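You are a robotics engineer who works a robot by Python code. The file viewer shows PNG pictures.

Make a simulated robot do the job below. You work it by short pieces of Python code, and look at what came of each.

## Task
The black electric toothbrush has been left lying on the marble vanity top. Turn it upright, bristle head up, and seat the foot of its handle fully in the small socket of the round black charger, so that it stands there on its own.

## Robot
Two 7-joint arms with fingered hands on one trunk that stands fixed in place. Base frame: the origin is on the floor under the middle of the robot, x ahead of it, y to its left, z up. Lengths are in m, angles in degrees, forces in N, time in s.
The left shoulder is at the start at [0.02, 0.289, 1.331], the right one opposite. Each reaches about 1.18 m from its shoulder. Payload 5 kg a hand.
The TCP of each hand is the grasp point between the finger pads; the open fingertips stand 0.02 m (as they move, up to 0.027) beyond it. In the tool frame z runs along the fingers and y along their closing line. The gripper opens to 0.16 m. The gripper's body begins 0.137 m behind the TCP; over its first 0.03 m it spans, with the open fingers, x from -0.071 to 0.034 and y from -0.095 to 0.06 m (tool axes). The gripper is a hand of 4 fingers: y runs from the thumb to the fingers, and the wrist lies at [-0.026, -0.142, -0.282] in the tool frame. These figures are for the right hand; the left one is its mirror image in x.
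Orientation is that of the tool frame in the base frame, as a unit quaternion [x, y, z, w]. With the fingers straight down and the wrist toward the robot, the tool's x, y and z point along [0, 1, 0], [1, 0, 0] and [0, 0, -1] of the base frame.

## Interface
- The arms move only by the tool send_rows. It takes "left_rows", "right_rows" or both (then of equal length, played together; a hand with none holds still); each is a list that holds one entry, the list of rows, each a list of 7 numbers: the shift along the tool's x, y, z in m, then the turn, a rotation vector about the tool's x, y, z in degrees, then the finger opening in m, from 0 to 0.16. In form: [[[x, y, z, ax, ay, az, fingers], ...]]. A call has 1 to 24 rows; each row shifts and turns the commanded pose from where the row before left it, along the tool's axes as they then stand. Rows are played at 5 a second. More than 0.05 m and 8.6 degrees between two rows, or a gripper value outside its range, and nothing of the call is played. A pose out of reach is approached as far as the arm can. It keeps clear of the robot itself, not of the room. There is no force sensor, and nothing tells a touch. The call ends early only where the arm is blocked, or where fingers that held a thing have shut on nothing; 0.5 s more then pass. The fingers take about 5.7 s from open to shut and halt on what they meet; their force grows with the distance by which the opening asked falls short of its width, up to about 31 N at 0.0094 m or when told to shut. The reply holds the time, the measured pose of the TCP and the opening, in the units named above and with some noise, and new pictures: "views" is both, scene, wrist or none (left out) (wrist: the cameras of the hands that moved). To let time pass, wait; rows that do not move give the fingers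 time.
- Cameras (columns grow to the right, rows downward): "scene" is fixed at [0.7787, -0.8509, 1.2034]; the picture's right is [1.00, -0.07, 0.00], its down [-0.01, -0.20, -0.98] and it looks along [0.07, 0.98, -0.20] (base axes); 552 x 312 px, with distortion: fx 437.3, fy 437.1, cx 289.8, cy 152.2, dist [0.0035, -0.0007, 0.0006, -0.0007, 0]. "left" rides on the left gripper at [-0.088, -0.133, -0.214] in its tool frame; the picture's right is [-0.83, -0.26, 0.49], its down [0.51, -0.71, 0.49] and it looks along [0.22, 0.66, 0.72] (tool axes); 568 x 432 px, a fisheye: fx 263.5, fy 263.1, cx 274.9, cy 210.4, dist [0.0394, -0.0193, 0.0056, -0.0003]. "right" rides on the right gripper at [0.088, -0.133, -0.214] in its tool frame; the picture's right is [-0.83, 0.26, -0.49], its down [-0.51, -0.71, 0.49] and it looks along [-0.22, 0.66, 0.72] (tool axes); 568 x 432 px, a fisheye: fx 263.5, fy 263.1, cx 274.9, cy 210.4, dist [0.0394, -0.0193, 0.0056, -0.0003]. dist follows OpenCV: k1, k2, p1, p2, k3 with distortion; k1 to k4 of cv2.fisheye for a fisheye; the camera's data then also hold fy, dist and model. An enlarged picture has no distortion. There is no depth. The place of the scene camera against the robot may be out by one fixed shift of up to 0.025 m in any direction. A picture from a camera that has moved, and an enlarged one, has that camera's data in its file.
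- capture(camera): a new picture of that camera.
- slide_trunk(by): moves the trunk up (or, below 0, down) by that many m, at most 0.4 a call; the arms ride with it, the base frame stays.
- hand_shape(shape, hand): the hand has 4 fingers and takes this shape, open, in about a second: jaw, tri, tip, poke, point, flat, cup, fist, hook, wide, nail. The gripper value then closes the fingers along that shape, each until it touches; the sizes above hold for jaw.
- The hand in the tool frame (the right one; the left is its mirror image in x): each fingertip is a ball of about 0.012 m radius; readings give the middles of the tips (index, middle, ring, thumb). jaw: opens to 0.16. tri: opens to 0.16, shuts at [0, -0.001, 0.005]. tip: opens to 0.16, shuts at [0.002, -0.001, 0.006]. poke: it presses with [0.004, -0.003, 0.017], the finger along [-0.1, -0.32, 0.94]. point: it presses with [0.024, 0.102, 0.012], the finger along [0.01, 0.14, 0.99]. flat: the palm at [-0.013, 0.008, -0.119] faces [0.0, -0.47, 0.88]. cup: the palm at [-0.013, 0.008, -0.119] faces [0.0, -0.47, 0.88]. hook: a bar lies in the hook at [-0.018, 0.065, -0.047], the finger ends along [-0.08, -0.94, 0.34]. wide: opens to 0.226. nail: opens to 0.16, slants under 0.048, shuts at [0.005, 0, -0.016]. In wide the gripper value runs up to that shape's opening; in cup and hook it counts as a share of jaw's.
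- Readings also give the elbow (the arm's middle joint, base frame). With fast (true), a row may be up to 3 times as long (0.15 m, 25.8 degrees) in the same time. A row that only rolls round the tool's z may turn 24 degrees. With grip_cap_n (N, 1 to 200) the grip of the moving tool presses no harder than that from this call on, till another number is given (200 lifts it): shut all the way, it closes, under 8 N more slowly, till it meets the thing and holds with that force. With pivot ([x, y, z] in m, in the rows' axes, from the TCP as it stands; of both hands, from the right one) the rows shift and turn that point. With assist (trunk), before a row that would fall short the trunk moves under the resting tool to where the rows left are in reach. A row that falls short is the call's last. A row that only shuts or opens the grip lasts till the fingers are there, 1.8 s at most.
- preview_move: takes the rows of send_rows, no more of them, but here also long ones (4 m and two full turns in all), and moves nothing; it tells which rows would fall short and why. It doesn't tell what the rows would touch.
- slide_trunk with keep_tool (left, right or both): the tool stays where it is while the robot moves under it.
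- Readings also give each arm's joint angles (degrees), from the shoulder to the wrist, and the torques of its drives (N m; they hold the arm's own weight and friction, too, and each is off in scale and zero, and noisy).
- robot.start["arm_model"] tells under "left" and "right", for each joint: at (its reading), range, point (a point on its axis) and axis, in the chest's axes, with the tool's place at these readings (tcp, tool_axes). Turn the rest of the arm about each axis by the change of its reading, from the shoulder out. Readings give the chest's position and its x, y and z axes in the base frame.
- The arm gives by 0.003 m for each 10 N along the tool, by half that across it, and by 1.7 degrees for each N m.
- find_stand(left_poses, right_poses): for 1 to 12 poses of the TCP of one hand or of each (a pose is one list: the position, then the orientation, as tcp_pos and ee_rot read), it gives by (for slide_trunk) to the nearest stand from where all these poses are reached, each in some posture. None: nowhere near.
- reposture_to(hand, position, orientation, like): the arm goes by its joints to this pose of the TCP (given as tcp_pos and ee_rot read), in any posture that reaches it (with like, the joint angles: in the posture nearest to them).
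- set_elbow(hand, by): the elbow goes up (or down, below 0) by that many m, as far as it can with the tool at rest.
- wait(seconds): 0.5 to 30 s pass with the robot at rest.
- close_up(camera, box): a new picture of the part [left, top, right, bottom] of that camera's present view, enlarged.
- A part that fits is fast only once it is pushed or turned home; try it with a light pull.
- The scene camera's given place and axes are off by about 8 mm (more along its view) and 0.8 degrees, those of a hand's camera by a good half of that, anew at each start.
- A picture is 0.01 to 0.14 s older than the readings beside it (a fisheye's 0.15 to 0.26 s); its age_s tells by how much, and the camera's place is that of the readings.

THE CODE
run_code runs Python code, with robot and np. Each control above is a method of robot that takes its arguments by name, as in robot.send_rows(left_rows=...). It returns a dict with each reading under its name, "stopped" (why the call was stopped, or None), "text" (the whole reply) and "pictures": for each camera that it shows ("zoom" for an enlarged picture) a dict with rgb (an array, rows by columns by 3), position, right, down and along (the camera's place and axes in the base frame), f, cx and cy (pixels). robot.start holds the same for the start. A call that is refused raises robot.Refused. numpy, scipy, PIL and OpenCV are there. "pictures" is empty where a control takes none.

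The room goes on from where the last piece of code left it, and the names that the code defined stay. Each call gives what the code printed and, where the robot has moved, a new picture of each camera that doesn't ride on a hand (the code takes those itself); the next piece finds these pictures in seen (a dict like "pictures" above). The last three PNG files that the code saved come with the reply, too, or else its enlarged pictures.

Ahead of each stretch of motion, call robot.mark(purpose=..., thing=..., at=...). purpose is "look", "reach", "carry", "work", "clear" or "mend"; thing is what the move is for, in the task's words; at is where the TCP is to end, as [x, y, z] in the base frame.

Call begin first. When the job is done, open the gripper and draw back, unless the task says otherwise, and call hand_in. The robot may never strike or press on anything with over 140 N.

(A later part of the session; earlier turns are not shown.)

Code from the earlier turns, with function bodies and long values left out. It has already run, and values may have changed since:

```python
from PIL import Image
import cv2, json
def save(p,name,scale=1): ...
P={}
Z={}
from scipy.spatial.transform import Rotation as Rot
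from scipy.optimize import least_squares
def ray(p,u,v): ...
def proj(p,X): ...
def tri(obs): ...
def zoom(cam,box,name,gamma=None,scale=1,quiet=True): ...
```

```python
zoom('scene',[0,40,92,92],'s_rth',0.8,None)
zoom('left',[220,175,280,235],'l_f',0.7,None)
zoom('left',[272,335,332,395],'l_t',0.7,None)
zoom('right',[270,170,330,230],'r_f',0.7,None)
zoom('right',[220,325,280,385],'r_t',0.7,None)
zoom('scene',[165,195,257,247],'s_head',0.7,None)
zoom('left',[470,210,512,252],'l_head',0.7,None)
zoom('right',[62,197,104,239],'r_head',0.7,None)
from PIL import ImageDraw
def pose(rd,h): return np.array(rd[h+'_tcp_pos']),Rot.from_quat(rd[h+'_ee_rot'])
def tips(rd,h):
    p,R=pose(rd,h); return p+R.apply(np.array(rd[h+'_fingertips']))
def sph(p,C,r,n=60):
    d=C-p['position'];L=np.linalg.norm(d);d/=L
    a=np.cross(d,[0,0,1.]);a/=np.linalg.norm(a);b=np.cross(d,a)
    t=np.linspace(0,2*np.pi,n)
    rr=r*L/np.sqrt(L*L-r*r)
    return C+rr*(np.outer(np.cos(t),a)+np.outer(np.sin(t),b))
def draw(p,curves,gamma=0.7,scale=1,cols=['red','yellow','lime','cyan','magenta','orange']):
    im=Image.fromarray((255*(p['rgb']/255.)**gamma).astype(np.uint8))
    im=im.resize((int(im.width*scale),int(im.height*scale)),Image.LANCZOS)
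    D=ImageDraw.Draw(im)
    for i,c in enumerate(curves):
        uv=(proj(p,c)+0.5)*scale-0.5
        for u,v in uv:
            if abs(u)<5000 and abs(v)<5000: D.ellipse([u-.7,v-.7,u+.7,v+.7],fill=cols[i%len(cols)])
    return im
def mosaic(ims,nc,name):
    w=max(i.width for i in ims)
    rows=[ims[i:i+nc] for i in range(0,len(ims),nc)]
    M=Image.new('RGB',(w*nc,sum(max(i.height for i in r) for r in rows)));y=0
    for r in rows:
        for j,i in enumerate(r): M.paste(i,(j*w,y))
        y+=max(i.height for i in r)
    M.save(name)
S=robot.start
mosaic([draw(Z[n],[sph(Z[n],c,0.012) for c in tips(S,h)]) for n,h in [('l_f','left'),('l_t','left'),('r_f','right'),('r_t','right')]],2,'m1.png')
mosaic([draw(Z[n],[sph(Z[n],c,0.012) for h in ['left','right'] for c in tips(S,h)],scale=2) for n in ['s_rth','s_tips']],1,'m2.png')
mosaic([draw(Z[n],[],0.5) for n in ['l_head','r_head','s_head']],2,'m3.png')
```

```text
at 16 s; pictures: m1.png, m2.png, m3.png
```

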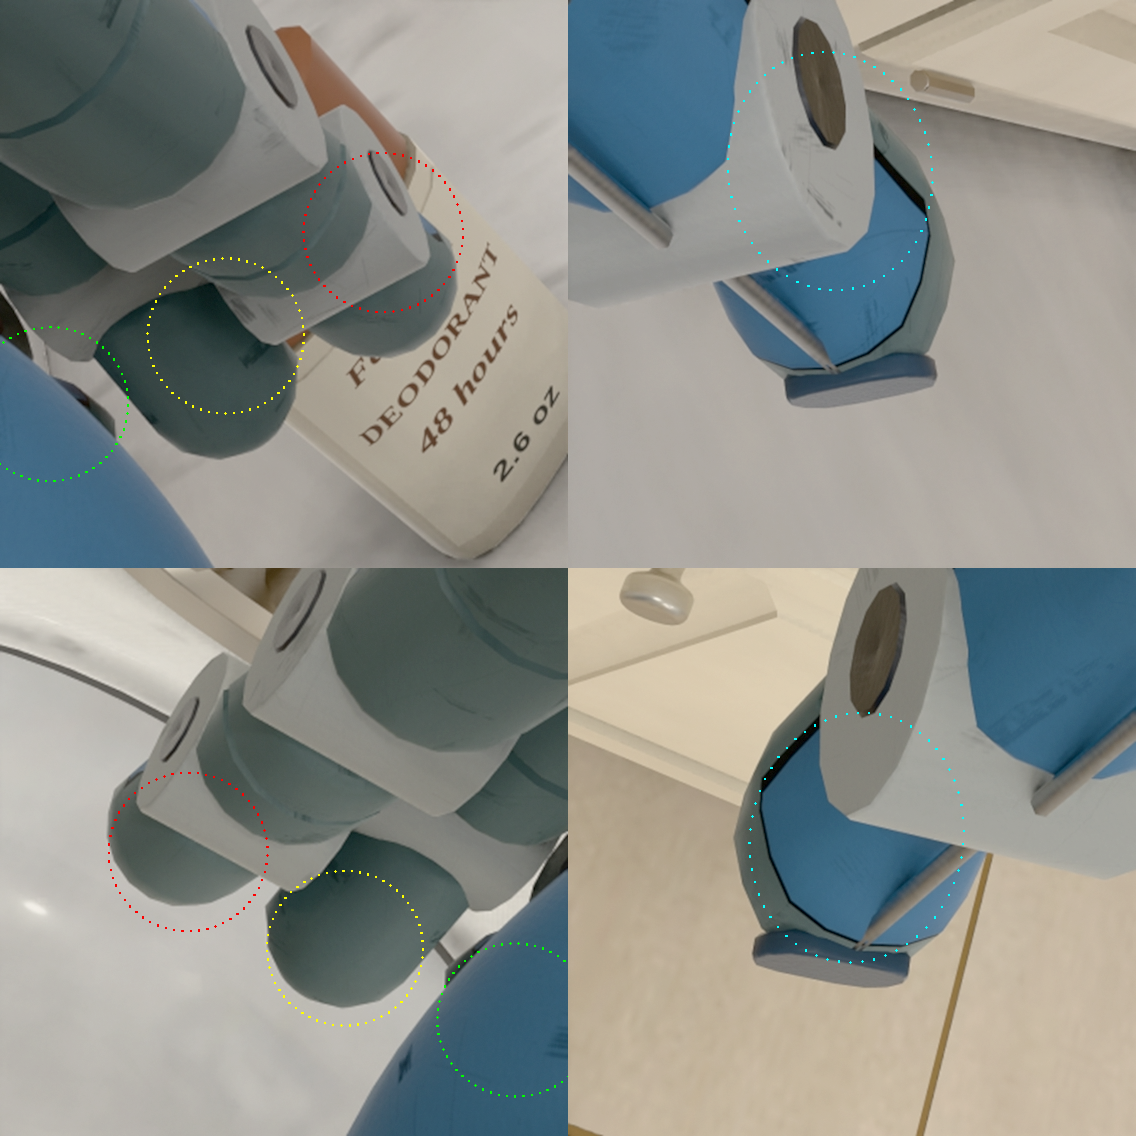

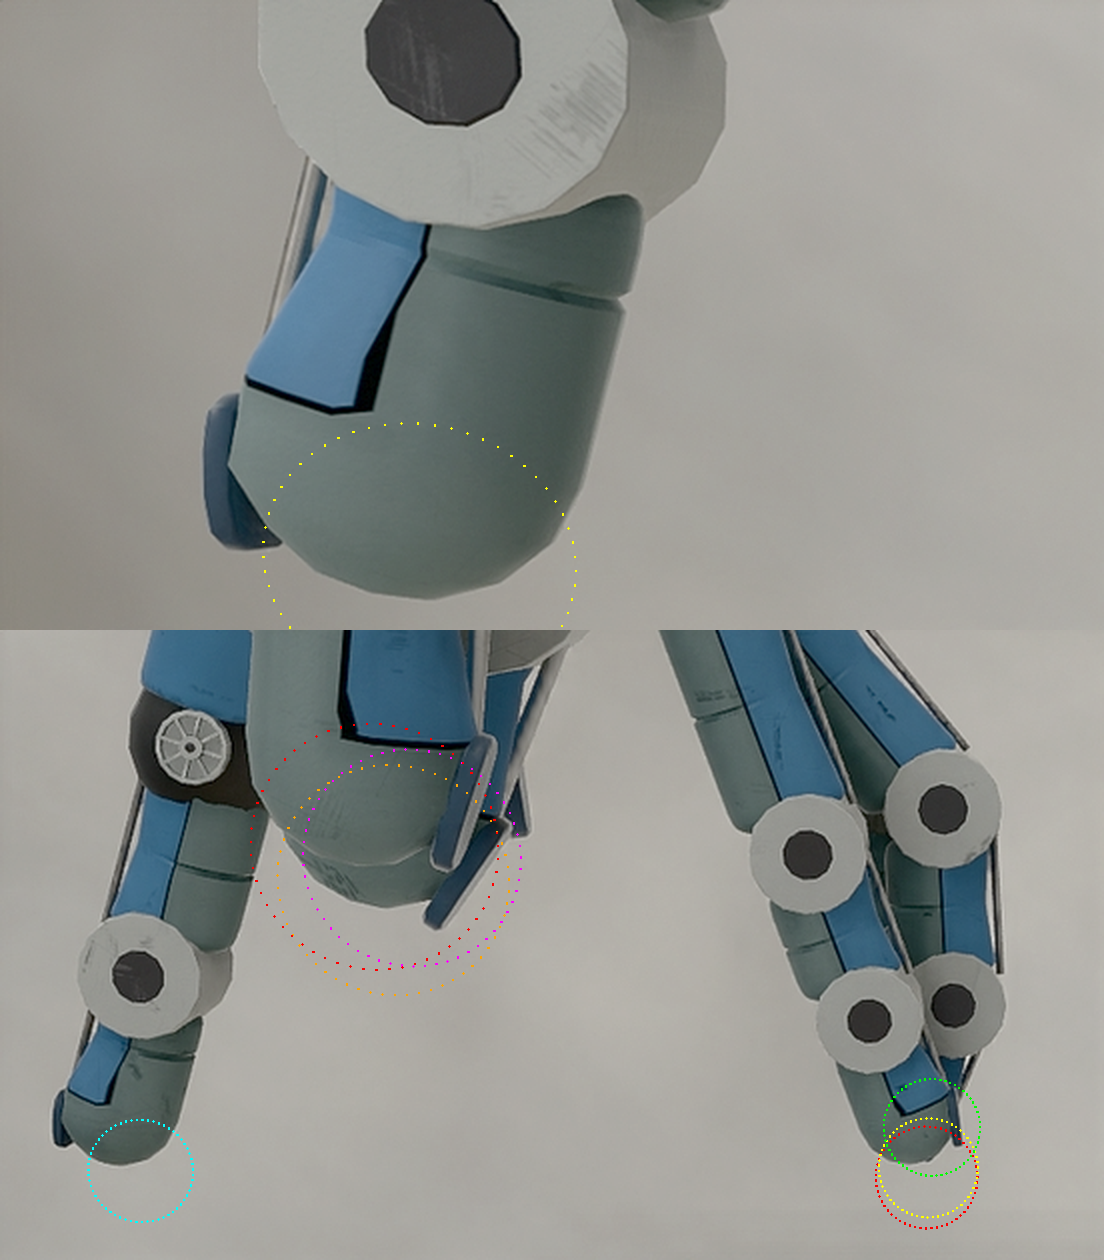

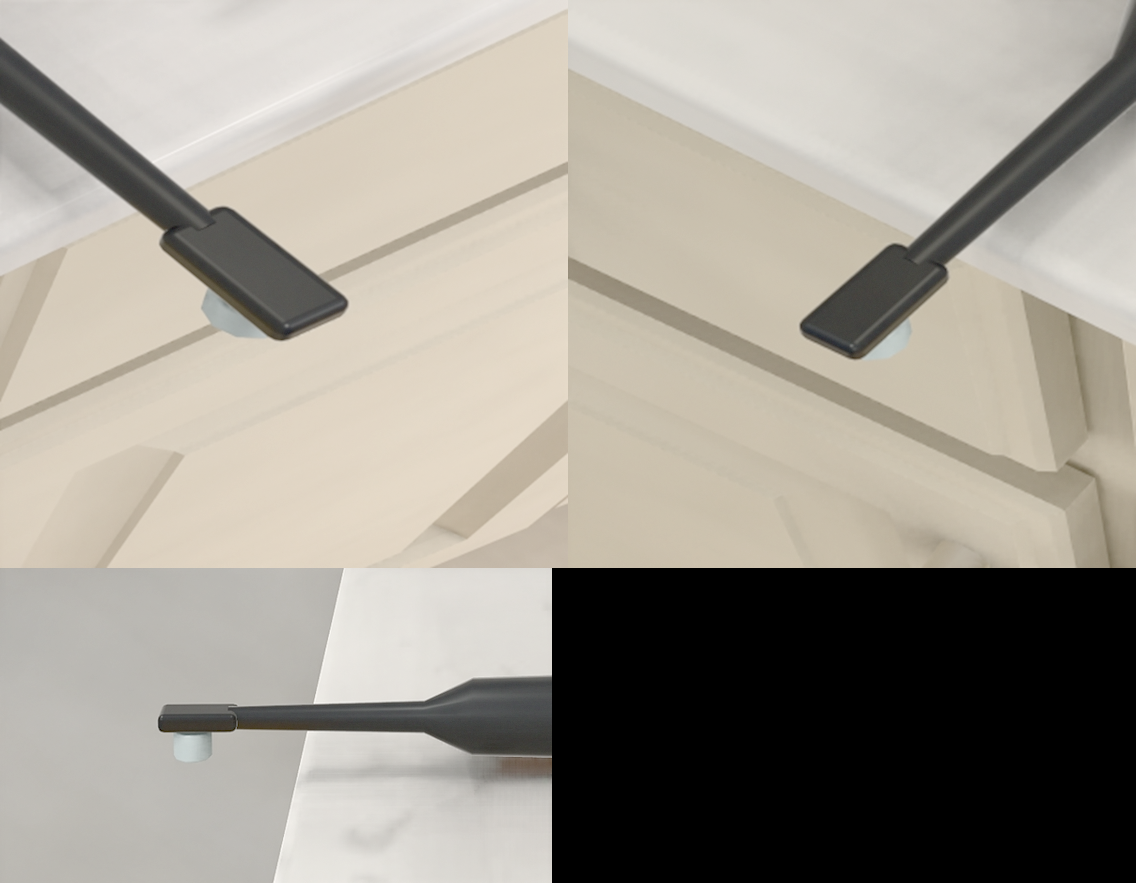

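```python
def h(u,v): return ((u+.5)/2-.5,(v+.5)/2-.5)
LM={ # name: list of (pic,u,v,sigma_px)
'o1':[('s_out',*h(366,300),.7),('l_out',*h(269.5,887.5),.7),('r_out',*h(298,456),.7),('l_bot',*h(700.5,156),.7)],
'o2':[('s_out',*h(469,360.5),.7),('l_out',*h(446.5,762.5),.7),('r_out',*h(478.5,582.5),.7),('l_bot',*h(837,59),.7)],
'o1a':[('s_out',*h(396,277),.7),('l_out',*h(301,822.5),.7),('r_out',*h(354,457),.7)],
'o1b':[('s_out',*h(390,355),.7),('l_out',*h(333,886.5),.7),('r_out',*h(340.5,524),.7)],
'tubeL':[('s_bot',*h(761,32),.8),('l_bot',*h(56,488),1),('r_bot',*h(818,458),.8)],
'tubeR':[('s_bot',*h(911,54),.8),('l_bot',*h(220,271),1),('r_bot',*h(977,521),.8)],
'cap':[('s_bot',*h(747,378),1),('l_bot',*h(886,476),1.2),('r_bot',*h(1051,848),1)],
'deo':[('s_bot',*h(179,405),1),('r_bot',*h(449,832),1)],
'deoT':[('s_bot',*h(238,300),1),('r_bot',*h(507,757),1)],
'corner':[('s_bot',*h(973,339),1.5),('r_bot',*h(757,531),1.5)],
'sock':[('l_ch',239,233,1.2),('r_ch',325,242,1.2),('s_ch',275,94,1.2)],
'headj':[('l_head',204,226,2),('r_head',915-568,261,2),('s_head',230,708-568,2)],
'neck':[('l_handle',*h(938,963),2.5),('r_brush',252,345,2),('s_head',425,717-568,2)],
}
tl=tips(S,'left');tr=tips(S,'right')
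KN=[('l_f',383,283,tl[0],.0008),('l_f',222,384,tl[1],.0008),('l_t',272,250,tl[3],.0012),
('r_f',183,262,tr[0],.0008),('r_f',342,363,tr[1],.0008),('r_t',287,254,tr[3],.0012),
('s_rth',*h(410,440),tr[3],.0008),('s_tips',*h(122,476),tl[3],.0008),('s_tips',*h(901,484),tl[0],.0008),('s_tips',*h(360,127),tr[2],.001),('s_tips',*h(385,167),tr[1],.001)]
CAL={c:np.zeros(6) for c in ['scene','left','right']}
def cor(p,cal=None):
    c=(cal or CAL)[p['cam']]
    M=np.stack([p['right'],p['down'],p['along']],1)
    U,_,Vt=np.linalg.svd(M);M=U@Vt
    q=dict(p);q['position']=p['position']+M@c[:3]
    M2=M@Rot.from_rotvec(c[3:]).as_matrix()
    q['right'],q['down'],q['along']=M2.T
    return q
def C(n): return cor(Z[n])
def BA(verbose=True):
    global CAL,XL
    names=list(LM)
    X0=[tri([(C(o[0]),o[1],o[2]) for o in LM[n]])[0] for n in names]
    x0=np.concatenate([CAL['scene'],CAL['left'],CAL['right']]+X0)
    def res(x,show=False):
        cal={'scene':x[:6],'left':x[6:12],'right':x[12:18]};cc={}
        def G(n):
            if n not in cc: cc[n]=cor(Z[n],cal)
            return cc[n]
        r=[x[:3]/.015,x[3:6]/.012,x[6:9]/.005,x[9:12]/.008,x[12:15]/.005,x[15:18]/.008]
        for i,n in enumerate(names):
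            X=x[18+3*i:21+3*i]
            for o in LM[n]:
                e=(proj(G(o[0]),X)[0]-o[1:3])/o[3];r.append(e)
                if show and np.abs(e).max()>1.5: print(n,o[0],e)
        for n,u,v,X,s in KN:
            p=G(n);dz=(X-p['position'])@p['along']
            e=(proj(p,X)[0]-[u,v])/p['f']*dz/s;r.append(e)
            if show and np.abs(e).max()>1.2: print('known',n,e*s*1000)
        return np.concatenate(r)
    s=least_squares(res,x0,x_scale=0.001,loss='soft_l1',f_scale=2)
    x=s.x;CAL={'scene':x[:6],'left':x[6:12],'right':x[12:18]}
    sd=np.sqrt(np.diag(np.linalg.inv(s.jac.T@s.jac)))
    XL={n:x[18+3*i:21+3*i] for i,n in enumerate(names)}
    if verbose:
        res(x,True);print('cost',s.cost,len(s.fun),len(x))
        for c in CAL: print(c,CAL[c][:3]*1000,np.degrees(CAL[c][3:]))
        for i,n in enumerate(names): print(n,XL[n],sd[18+3*i:21+3*i]*1000)
BA()
```

```text
cost 8.548758817817031 116 57
scene [-1.7427  5.5239 -3.1201] [-0.5234  0.4019 -0.0807]
left [-0.3921 -4.7339  3.521 ] [ 0.507   0.0074 -0.3942]
right [-1.6881  1.663   3.6536] [-0.2745  0.4836 -0.1965]
o1 [1.2179 0.0486 0.9429] [1.6568 1.2623 1.7919]
o2 [1.218  0.0082 0.9428] [1.6629 1.2099 1.8031]
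o1a [1.2178 0.0376 0.9502] [1.6499 1.2401 1.7864]
o1b [1.2179 0.0376 0.9354] [1.6687 1.2638 1.805 ]
tubeL [1.0844 0.2064 1.0377] [1.3183 1.1985 1.3365]
tubeR [1.1203 0.1563 1.0378] [1.381  1.1459 1.4276]
cap [1.0426 0.0607 0.9546] [1.2422 0.9667 1.3372]
deo [0.8873 0.2237 0.905 ] [1.1728 1.7621 1.2905]
deoT [0.9052 0.205  0.9467] [1.1463 1.6379 1.2363]
corner [1.2224 0.3624 0.8887] [2.5569 3.5266 2.4222]
sock [ 1.0686 -0.1999  0.9267] [1.4136 0.9352 1.5196]
headj [ 0.6788 -0.0756  0.9073] [0.8267 0.7861 0.8493]
neck [ 0.7386 -0.0753  0.903 ] [0.8934 0.8304 0.9252]
at 16 s; pictures: none, as the robot has not moved
```

```python
def basis(a):
    a=a/np.linalg.norm(a);t=np.array([0,1.,0]) if abs(a[1])<.9 else np.array([1.,0,0])
    u=np.cross(a,t);u/=np.linalg.norm(u);return a,u,np.cross(a,u)
def circ(c,a,r,n=48):
    a,u,v=basis(np.array(a,float));t=np.linspace(0,2*np.pi,n,endpoint=False)
    return c+r*(np.outer(np.cos(t),u)+np.outer(np.sin(t),v))
def contour(p,th=None,seed=None):
    g=cv2.cvtColor(p['rgb'],cv2.COLOR_RGB2GRAY)
    g=cv2.resize(g,None,fx=3,fy=3,interpolation=cv2.INTER_CUBIC)
    m=(g<(th or 90)).astype(np.uint8)
    cs,_=cv2.findContours(m,cv2.RETR_EXTERNAL,cv2.CHAIN_APPROX_NONE)
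    c=max(cs,key=cv2.contourArea)[:,0].astype(float)
    c=(c+.5)/3-.5;H,W=p['rgb'].shape[:2]
    return c[(c[:,0]>2)&(c[:,1]>2)&(c[:,0]<W-3)&(c[:,1]<H-3)][::12]
def rays(p,uv):
    d=np.outer((uv[:,0]-p['cx'])/p['f'],p['right'])+np.outer((uv[:,1]-p['cy'])/p['f'],p['down'])+p['along']
    return p['position'],d/np.linalg.norm(d,axis=1)[:,None]
def polysd(poly,pts):
    hull=poly[cv2.convexHull(poly.astype(np.float32),returnPoints=False)[:,0]]
    e=np.roll(hull,-1,0)-hull;n=np.stack([e[:,1],-e[:,0]],1);n/=np.linalg.norm(n,axis=1)[:,None]+1e-12
    if ((hull.mean(0)-hull)*n).sum(1).mean()>0:n=-n
    return (pts@n.T-(hull*n).sum(1)).max(1)
def sild(p,F,a,prof,pts):
    cs=[proj(p,circ(F+a*s,a,r)) for s,r in prof]
    return np.min([polysd(np.vstack(cs[i:i+2]),pts) for i in range(len(cs)-1)],0)
names=['s_handle','l_handle','r_brush','s_head','l_head','r_head']
CT={n:contour(Z[n],70) for n in names};CC={n:C(n) for n in names}
def bm(x):
    a=np.array([-1,x[3],x[4]]);a/=np.linalg.norm(a)
    return x[:3],a,[(0,x[5]-.001),(0.002,x[5]),(x[6],x[7]),(x[8],x[9]),(x[10],x[11]),(0.226,x[12])]
def f(x):
    F,a,pr=bm(x);return np.concatenate([sild(CC[n],F,a,pr,CT[n]) for n in names])
s=least_squares(f,[.903,-.075,.898,0,.03,.0135,.06,.0145,.15,.012,.165,.005,.004],x_scale=.001,loss='cauchy',f_scale=1.5,diff_step=None)
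BF,BAx,BP=bm(s.x);print(BF,BAx,np.array(BP),np.median(np.abs(s.fun)))
mosaic([draw(CC[n],[circ(BF+BAx*q,BAx,r) for q,r in BP],.5) for n in ['l_handle','r_brush','s_handle','s_head']],2,'m1.png')
names2=['l_ch','r_ch','s_ch']
CT2={n:contour(Z[n],70) for n in names2};CC2={n:C(n) for n in names2}
up=np.array([0,0,1.])
def cm(x): return x[:3],-up,[(0,x[3]),(x[4],x[5]),(x[4]+.001,x[6]),(x[7]-.001,x[6]),(x[7],x[6]-.001)]
def f2(x):
    F,a,pr=cm(x);return np.concatenate([sild(CC2[n],F,a,pr,CT2[n]) for n in names2])
s=least_squares(f2,[1.0686,-.2,.9267,.02,.03,.028,.03,.042],x_scale=.001,loss='cauchy',f_scale=1.5)
SK,_,CP=cm(s.x);print(SK,np.array(CP),np.median(np.abs(s.fun)))
mosaic([draw(CC2[n],[circ(SK-up*q,up,r) for q,r in CP]+[circ(SK,up,.0155,24)],.35) for n in names2],2,'m2.png')
```

```text
[ 0.9034 -0.0749  0.8988] [-0.9997 -0.0029  0.0262] [[0.     0.0123]
 [0.002  0.0133]
 [0.0609 0.0141]
 [0.149  0.0118]
 [0.165  0.0048]
 [0.226  0.0034]] 1.092500918211158
[ 1.0692 -0.1994  0.9268] [[0.     0.0203]
 [0.03   0.0264]
 [0.031  0.029 ]
 [0.0395 0.029 ]
 [0.0405 0.028 ]] 1.1257952305919474
at 16 s; pictures: m1.png, m2.png
```

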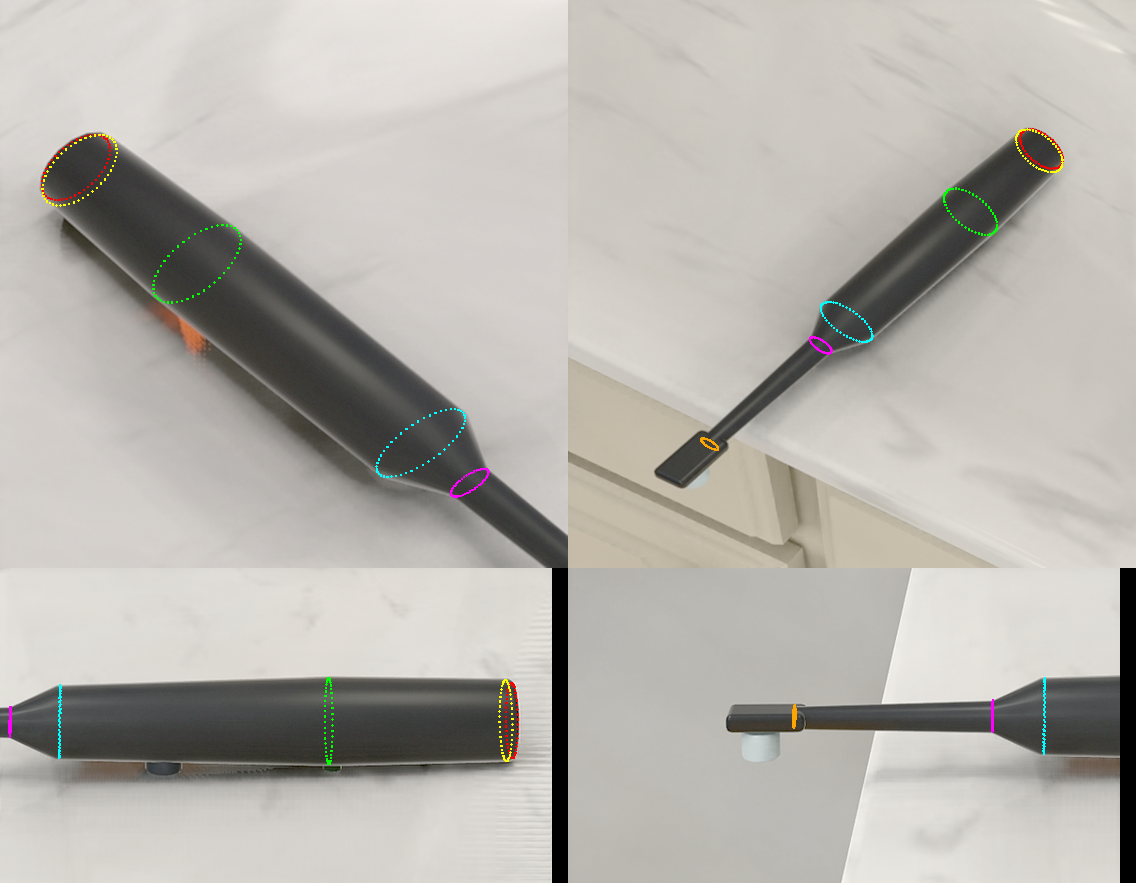

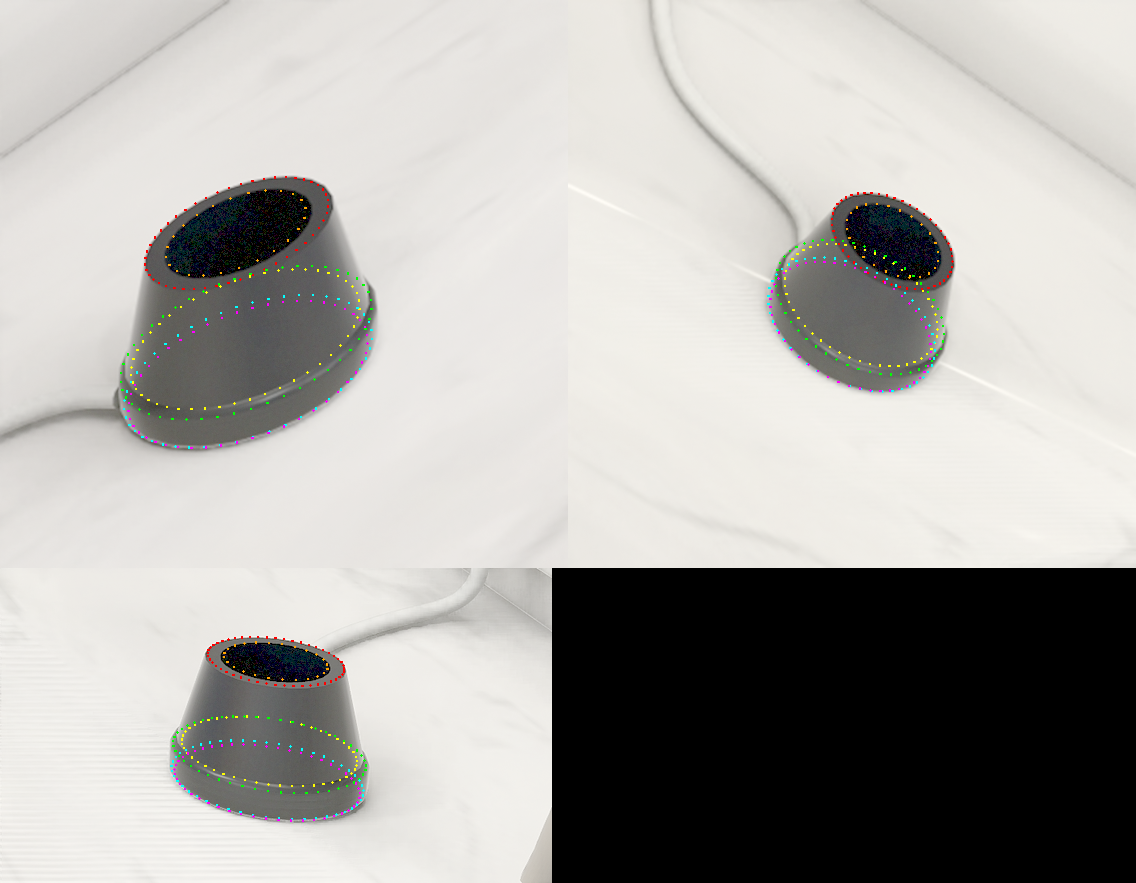

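```python
def frame(x,z):
    x=np.array(x,float);x/=np.linalg.norm(x);z=np.array(z,float);z=z-x*(z@x);z/=np.linalg.norm(z)
    return Rot.from_matrix(np.stack([x,np.cross(z,x),z],1))
def rows_from(p0,R0,poses):
    rows=[]
    for p,R,g in poses:
        rows.append([*map(float,R0.inv().apply(p-p0)),*map(float,np.degrees((R0.inv()*R).as_rotvec())),float(g)]);p0,R0=p,R
    return rows
def slerp(R0,R1,t): return R0*Rot.from_rotvec((R0.inv()*R1).as_rotvec()*t)
def ease(t): t=np.clip(t,0,1);return t*t*(3-2*t)
def bez(P,t):
    P=[np.array(p,float) for p in P]
    while len(P)>1: P=[a*(1-t)+b*t for a,b in zip(P,P[1:])]
    return P[0]
def chk(rows):
    a=np.array(rows);print(len(a),'max step',np.linalg.norm(a[:,:3],axis=1).max(),np.linalg.norm(a[:,3:6],axis=1).max())
SG=0.108
Rg=frame(BAx,[0,0,-1]);Pg=BF+BAx*SG+[0,0,.010]
p0,R0=pose(S,'right')
for psi in [35,45,55]:
    Rf=frame([0,0,1],[np.cos(np.radians(psi)),np.sin(np.radians(psi)),0])
    Pf=SK+[0,0,SG-.03]-Rf.apply([0,0,.01])
    ps=[(Pg+[0,0,.05],Rg,.05),(Pg,Rg,.05),(Pg+[0,0,.06],Rg,.05),(np.array([.93,-.13,1.05]),slerp(Rg,Rf,.5),.05),(Pf+[0,0,.06],Rf,.05),(Pf,Rf,.05),(Pf-Rf.apply([0,0,.1]),Rf,.05)]
    r=robot.preview_move(right_rows=[rows_from(p0,R0,ps)]);print(psi,r)
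# faucet
P['left']['cam']='left';P['right']['cam']='right';P['scene']['cam']='scene'
print('handle tip',tri([(cor(P['left']),420,30),(cor(P['right']),279,134.5)]))
print('spout',tri([(cor(P['left']),487,21),(cor(P['scene']),496,276)]))
```

```text
35 {'stopped': None, 'text': 'every row is in reach\nright fingertips at the last pose, as now bent (base frame): [[1.035, -0.333, 1.018], [1.036, -0.333, 0.988], [1.032, -0.338, 0.959], [0.928, -0.184, 1.007]]', 'every row is in reach': '', 'right fingertips at the last pose, as now bent (base frame)': [[1.035, -0.333, 1.018], [1.036, -0.333, 0.988], [1.032, -0.338, 0.959], [0.928, -0.184, 1.007]], 'pictures': {}}
45 {'stopped': None, 'text': 'every row is in reach\nright fingertips at the last pose, as now bent (base frame): [[1.058, -0.337, 1.018], [1.06, -0.337, 0.988], [1.056, -0.342, 0.959], [0.927, -0.208, 1.007]]', 'every row is in reach': '', 'right fingertips at the last pose, as now bent (base frame)': [[1.058, -0.337, 1.018], [1.06, -0.337, 0.988], [1.056, -0.342, 0.959], [0.927, -0.208, 1.007]], 'pictures': {}}
55 {'stopped': None, 'text': 'every row is in reach\nright fingertips at the last pose, as now bent (base frame): [[1.083, -0.337, 1.018], [1.084, -0.337, 0.989], [1.082, -0.342, 0.96], [0.931, -0.233, 1.007]]', 'every row is in reach': '', 'right fingertips at the last pose, as now bent (base frame)': [[1.083, -0.337, 1.018], [1.084, -0.337, 0.989], [1.082, -0.342, 0.96], [0.931, -0.233, 1.007]], 'pictures': {}}
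handle tip (array([ 1.1564, -0.3402,  0.9624]), [0.0008, 0.0008])
spout (array([ 1.02  , -0.4651,  0.9852]), [0.0027, 0.0027])
at 16 s; pictures: scene
```

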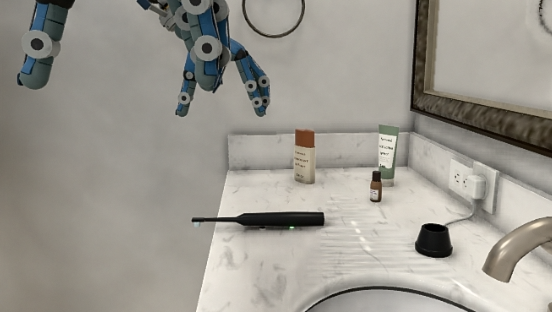

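```python
Ph=Pg+[0,0,.045]
robot.mark(purpose='reach',thing='black electric toothbrush',at=[float(v) for v in Pg])
r=robot.hand_shape(shape='tri',hand='right');print(r['text'])
p0,R0=pose(r,'right')
N=20;ps=[]
for i in range(1,N+1):
    t=i/N
    ps.append((bez([p0,[.76,-.13,1.13],Ph+[0,0,.09],Ph],ease(t)),slerp(R0,Rg,ease(t/.9)),.16-(.16-.055)*min(1,i/19)))
rows=rows_from(p0,R0,ps);chk(rows)
r=robot.send_rows(right_rows=[rows],views='both');print(r['text']);RD=r
save(r['pictures']['right'],'r1.png',2)
```

```text
t: 17.2
left_tcp_pos: [0.6975, 0.1955, 1.0788]
left_ee_rot: [0.708, 0.707, 0.0, -0.001]
left_opening: 0.1594
left_shape: jaw
left_fingertips: [[-0.0113, 0.0912, 0.005], [0.0191, 0.0919, 0.0065], [0.0482, 0.0932, 0.0], [-0.0005, -0.0935, 0.0034]]
left_joint angles: [147.6, -7.4, 3.4, 113.2, 12.6, 3.1, -4.5]
left_joint torques: [37.37, 3.52, -1.45, -17.04, 0.36, 4.06, -0.17]
left_elbow: [0.2868, 0.2317, 1.6828]
right_tcp_pos: [0.6348, -0.3585, 1.1815]
right_ee_rot: [0.707, 0.707, 0.0, -0.001]
right_opening: 0.1577
right_shape: tri
right_fingertips: [[0.0151, 0.0913, 0.0046], [-0.0162, 0.0913, 0.0064], [-0.045, -0.0099, -0.083], [0.0004, -0.0937, 0.0034]]
right_joint angles: [164.1, 10.8, -6.3, 119.7, -12.0, -6.5, -0.4]
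right_joint torques: [30.81, -7.87, 2.7, -20.04, 0.44, 4.0, 0.3]
right_elbow: [0.1735, -0.375, 1.7421]
trunk travel left (down, up): [-0.333, 0.357]
chest position: [0.0095, -0.0024, 1.3308]
chest axes: [[1.0, 0.0, -0.0068], [0.0, 1.0, 0.0012], [0.0068, -0.0012, 1.0]]
20 max step 0.03625207138067383 7.483557856412717
t: 21.9
left_tcp_pos: [0.6983, 0.1969, 1.0781]
left_ee_rot: [0.708, 0.707, 0.0, -0.001]
left_opening: 0.1594
left_shape: jaw
left_fingertips: [[-0.0113, 0.0912, 0.005], [0.0191, 0.0919, 0.0065], [0.0482, 0.0932, 0.0], [-0.0005, -0.0935, 0.0034]]
left_joint angles: [148.0, -7.4, 3.5, 113.7, 12.7, 3.3, -4.5]
left_joint torques: [36.4, 4.2, -1.15, -16.74, 0.31, 3.97, -0.11]
left_elbow: [0.2855, 0.2281, 1.6869]
right_tcp_pos: [0.7964, -0.0751, 0.9575]
right_ee_rot: [-0.004, 1.0, 0.001, -0.015]
right_opening: 0.0542
right_shape: tri
right_fingertips: [[0.0151, 0.0393, 0.006], [-0.0151, 0.0388, 0.0057], [-0.0446, -0.011, -0.0865], [0.0013, -0.041, 0.0052]]
right_joint angles: [97.1, 14.9, 55.8, 49.6, -23.6, -59.3, -79.1]
right_joint torques: [54.96, 1.43, 17.28, -10.7, 3.28, 0.42, 0.41]
right_elbow: [0.4591, -0.3757, 1.3665]
right joints allow a turn about the tool's z of: [90.0, -10.0]
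trunk travel left (down, up): [-0.333, 0.357]
chest position: [0.0116, -0.0001, 1.3309]
chest axes: [[1.0, 0.0, -0.0089], [0.0, 1.0, 0.0003], [0.0089, -0.0003, 1.0]]
at 22 s; pictures: scene, r1.png
```

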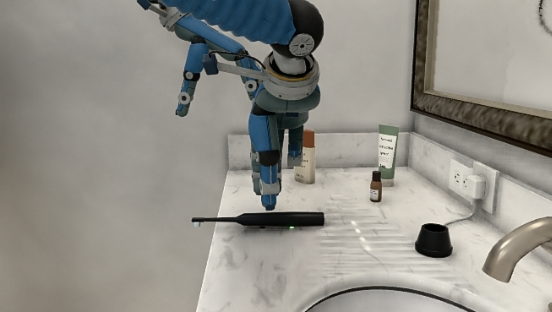

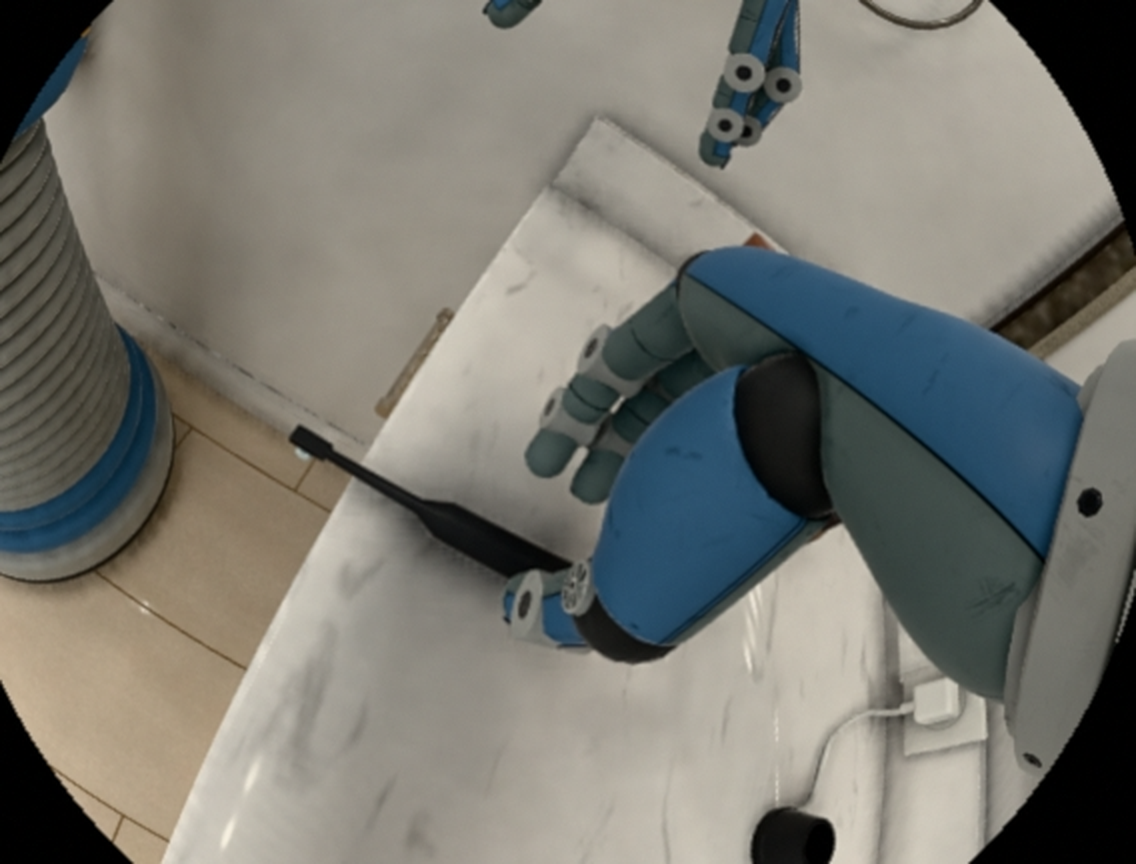

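```python
def cur(cam):
    p=robot.capture(camera=cam)['pictures'][cam];p['cam']=cam;P[cam]=p;return p
def zoomat(cam,pts,name,margin=4,fresh=True):
    p=cor(cur(cam) if fresh else P[cam]);uv=proj(p,np.array(pts))
    H,W=p['rgb'].shape[:2]
    b=[max(0,uv[:,0].min()-margin),max(0,uv[:,1].min()-margin),min(W,uv[:,0].max()+margin),min(H,uv[:,1].max()+margin)]
    return zoom(cam,[int(round(v)) for v in b],name,None,None)
T=tips(RD,'right')[[0,1,3]]
cv=[sph(cor(P['scene']),c,.012) for c in T]
zoomat('scene',list(T)+[BF+BAx*.06,BF+BAx*.165],'s2',10)
zoomat('left',list(T)+[BF+BAx*.06,BF+BAx*.165],'l2',12)
zoomat('right',list(T)+[BF+BAx*.25],'r2',12)
ims=[]
for n in ['l2','r2','s2']:
    p=C(n);ims.append(draw(p,[sph(p,c,rr) for c,rr in zip(T,[.0113,.0113,.0135])]+[circ(BF+BAx*q,BAx,r) for q,r in BP],.6,2))
    ims[-1].save(n+'.png')
```

```text
at 22 s; pictures: l2.png, r2.png, s2.png
```

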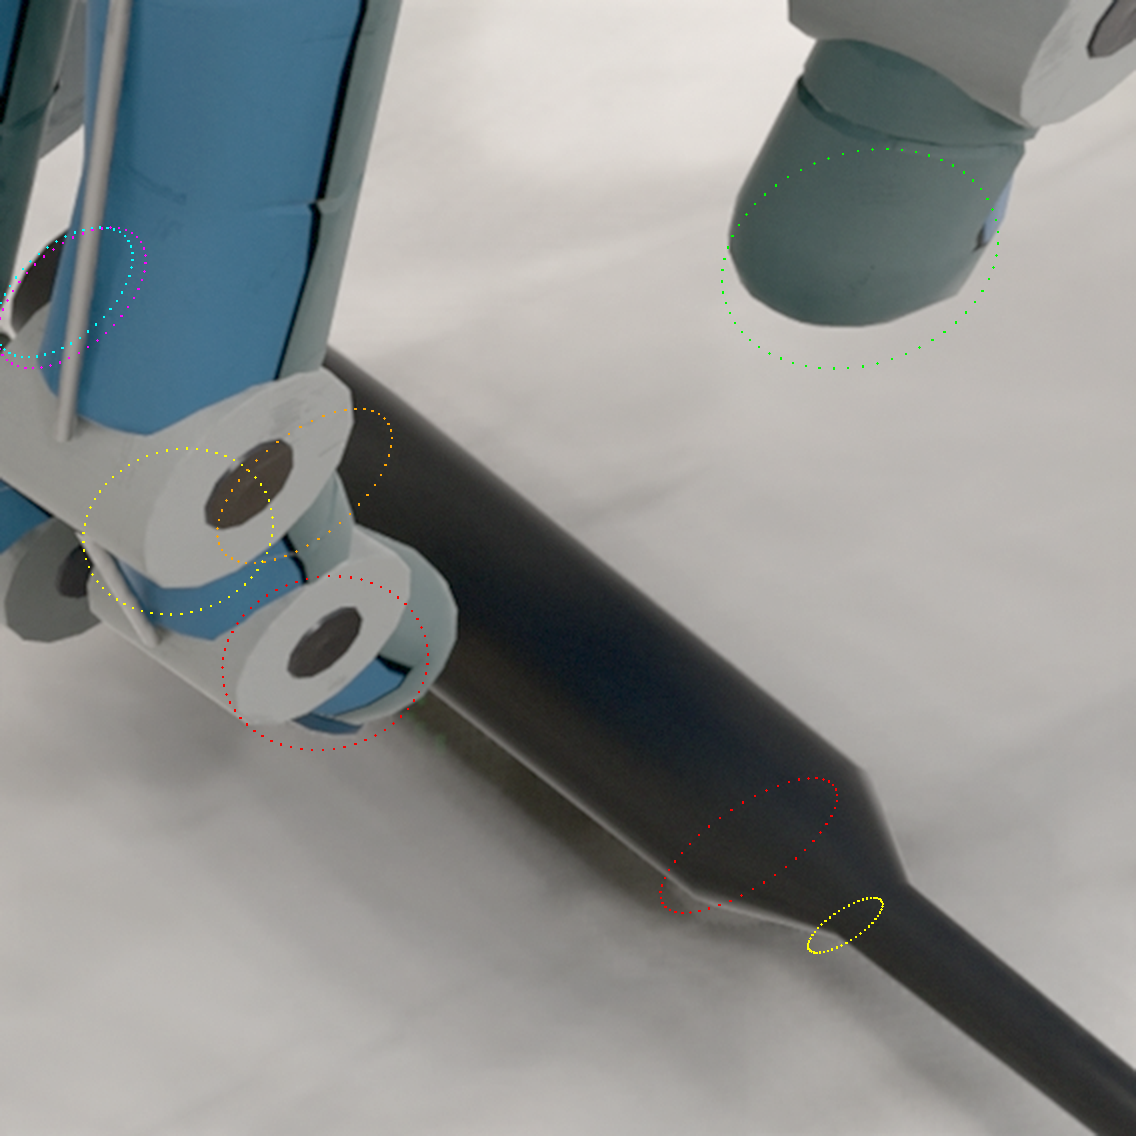

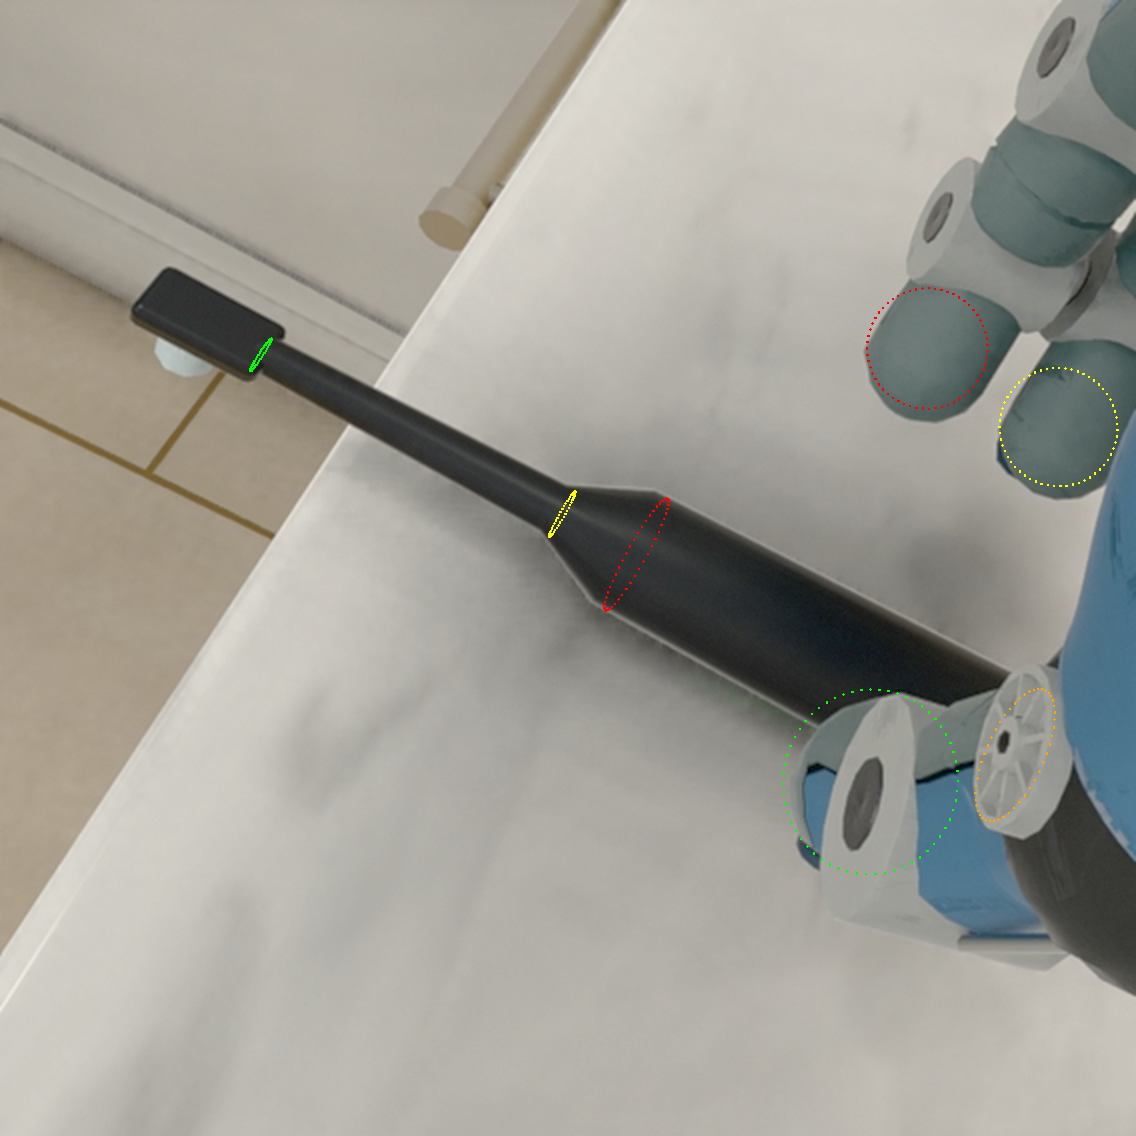

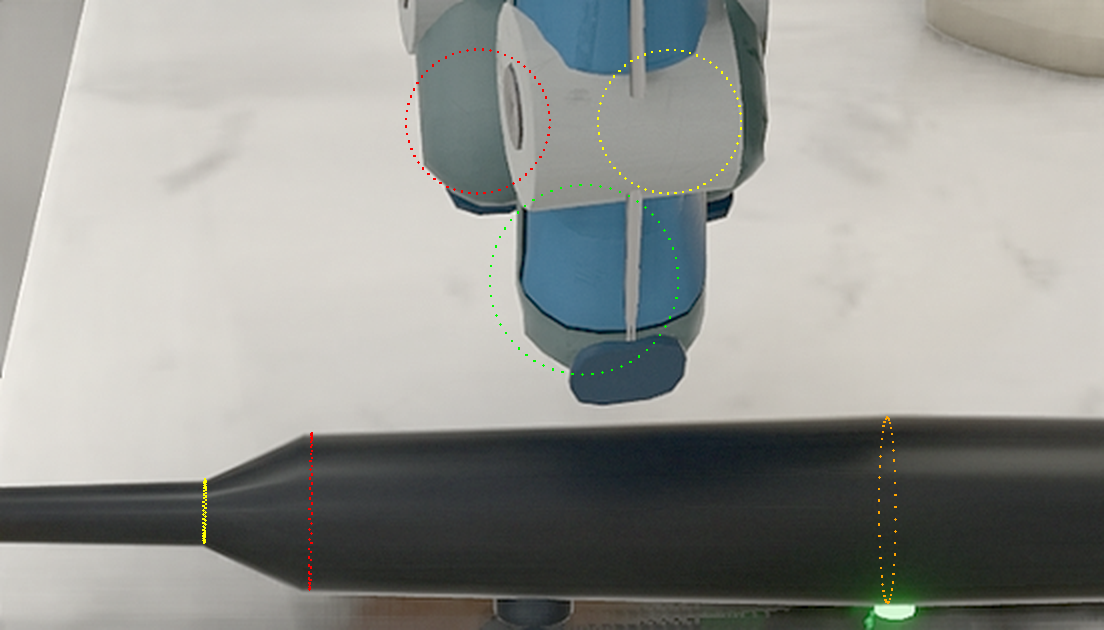

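```python
Pc,Rc=Ph.copy(),Rg   # commanded pose
def go(ps,**kw):
    global Pc,Rc,RD
    rows=rows_from(Pc,Rc,ps);chk(rows)
    r=robot.send_rows(right_rows=[rows],**kw);RD=r
    Pc,Rc=ps[-1][0].copy(),ps[-1][1]
    p,R=pose(r,'right')
    print('stopped',r['stopped'],'t',r['t']);print('tcp',p,'err mm',(p-Pc)*1000,'rot err',np.degrees((R*Rc.inv()).as_rotvec()))
    for k in ['right_opening','right_fingertips','right_joint angles','right_joint torques','right_elbow']:print(k,r[k])
    return r
Pg=np.array([Pg[0]-.001,Pg[1],0.9095])
a=Pc.copy();N=6
go([(a+(Pg-a)*ease(i/N),Rg,.055-.013*i/N) for i in range(1,N+1)])
def look3(tag):
    T=tips(RD,'right')[[0,1,3]]
    zoomat('scene',list(T)+[BF+BAx*.06,BF+BAx*.165],'s'+tag,10)
    zoomat('left',list(T)+[BF+BAx*.06,BF+BAx*.165],'l'+tag,12)
    zoomat('right',list(T)+[BF+BAx*.17],'r'+tag,16)
    for n in ['l'+tag,'r'+tag,'s'+tag]:
        p=C(n);draw(p,[sph(p,c,rr) for c,rr in zip(T,[.0113,.0113,.0135])]+[circ(BF+BAx*q,BAx,r) for q,r in BP],.6,2).save(n+'.png')
look3('3')
```

```text
6 max step 0.011356132784757507 0.0
stopped None t 24.7
tcp [ 0.7942 -0.0757  0.9122] err mm [-0.2208 -0.5153  2.7   ] rot err [0.1189 0.103  0.1762]
right_opening 0.0425
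right_fingertips [[0.0152, 0.0321, 0.0061], [-0.015, 0.0329, 0.0059], [-0.0449, -0.0117, -0.0863], [0.0004, -0.0346, 0.0047]]
right_joint angles [93.8, 14.3, 55.4, 48.4, -23.4, -57.2, -81.2]
right_joint torques [55.19, -0.47, 16.74, -10.61, 3.56, 0.2, 0.29]
right_elbow [0.4582, -0.3737, 1.3388]
at 25 s; pictures: scene, l3.png, r3.png, s3.png
```

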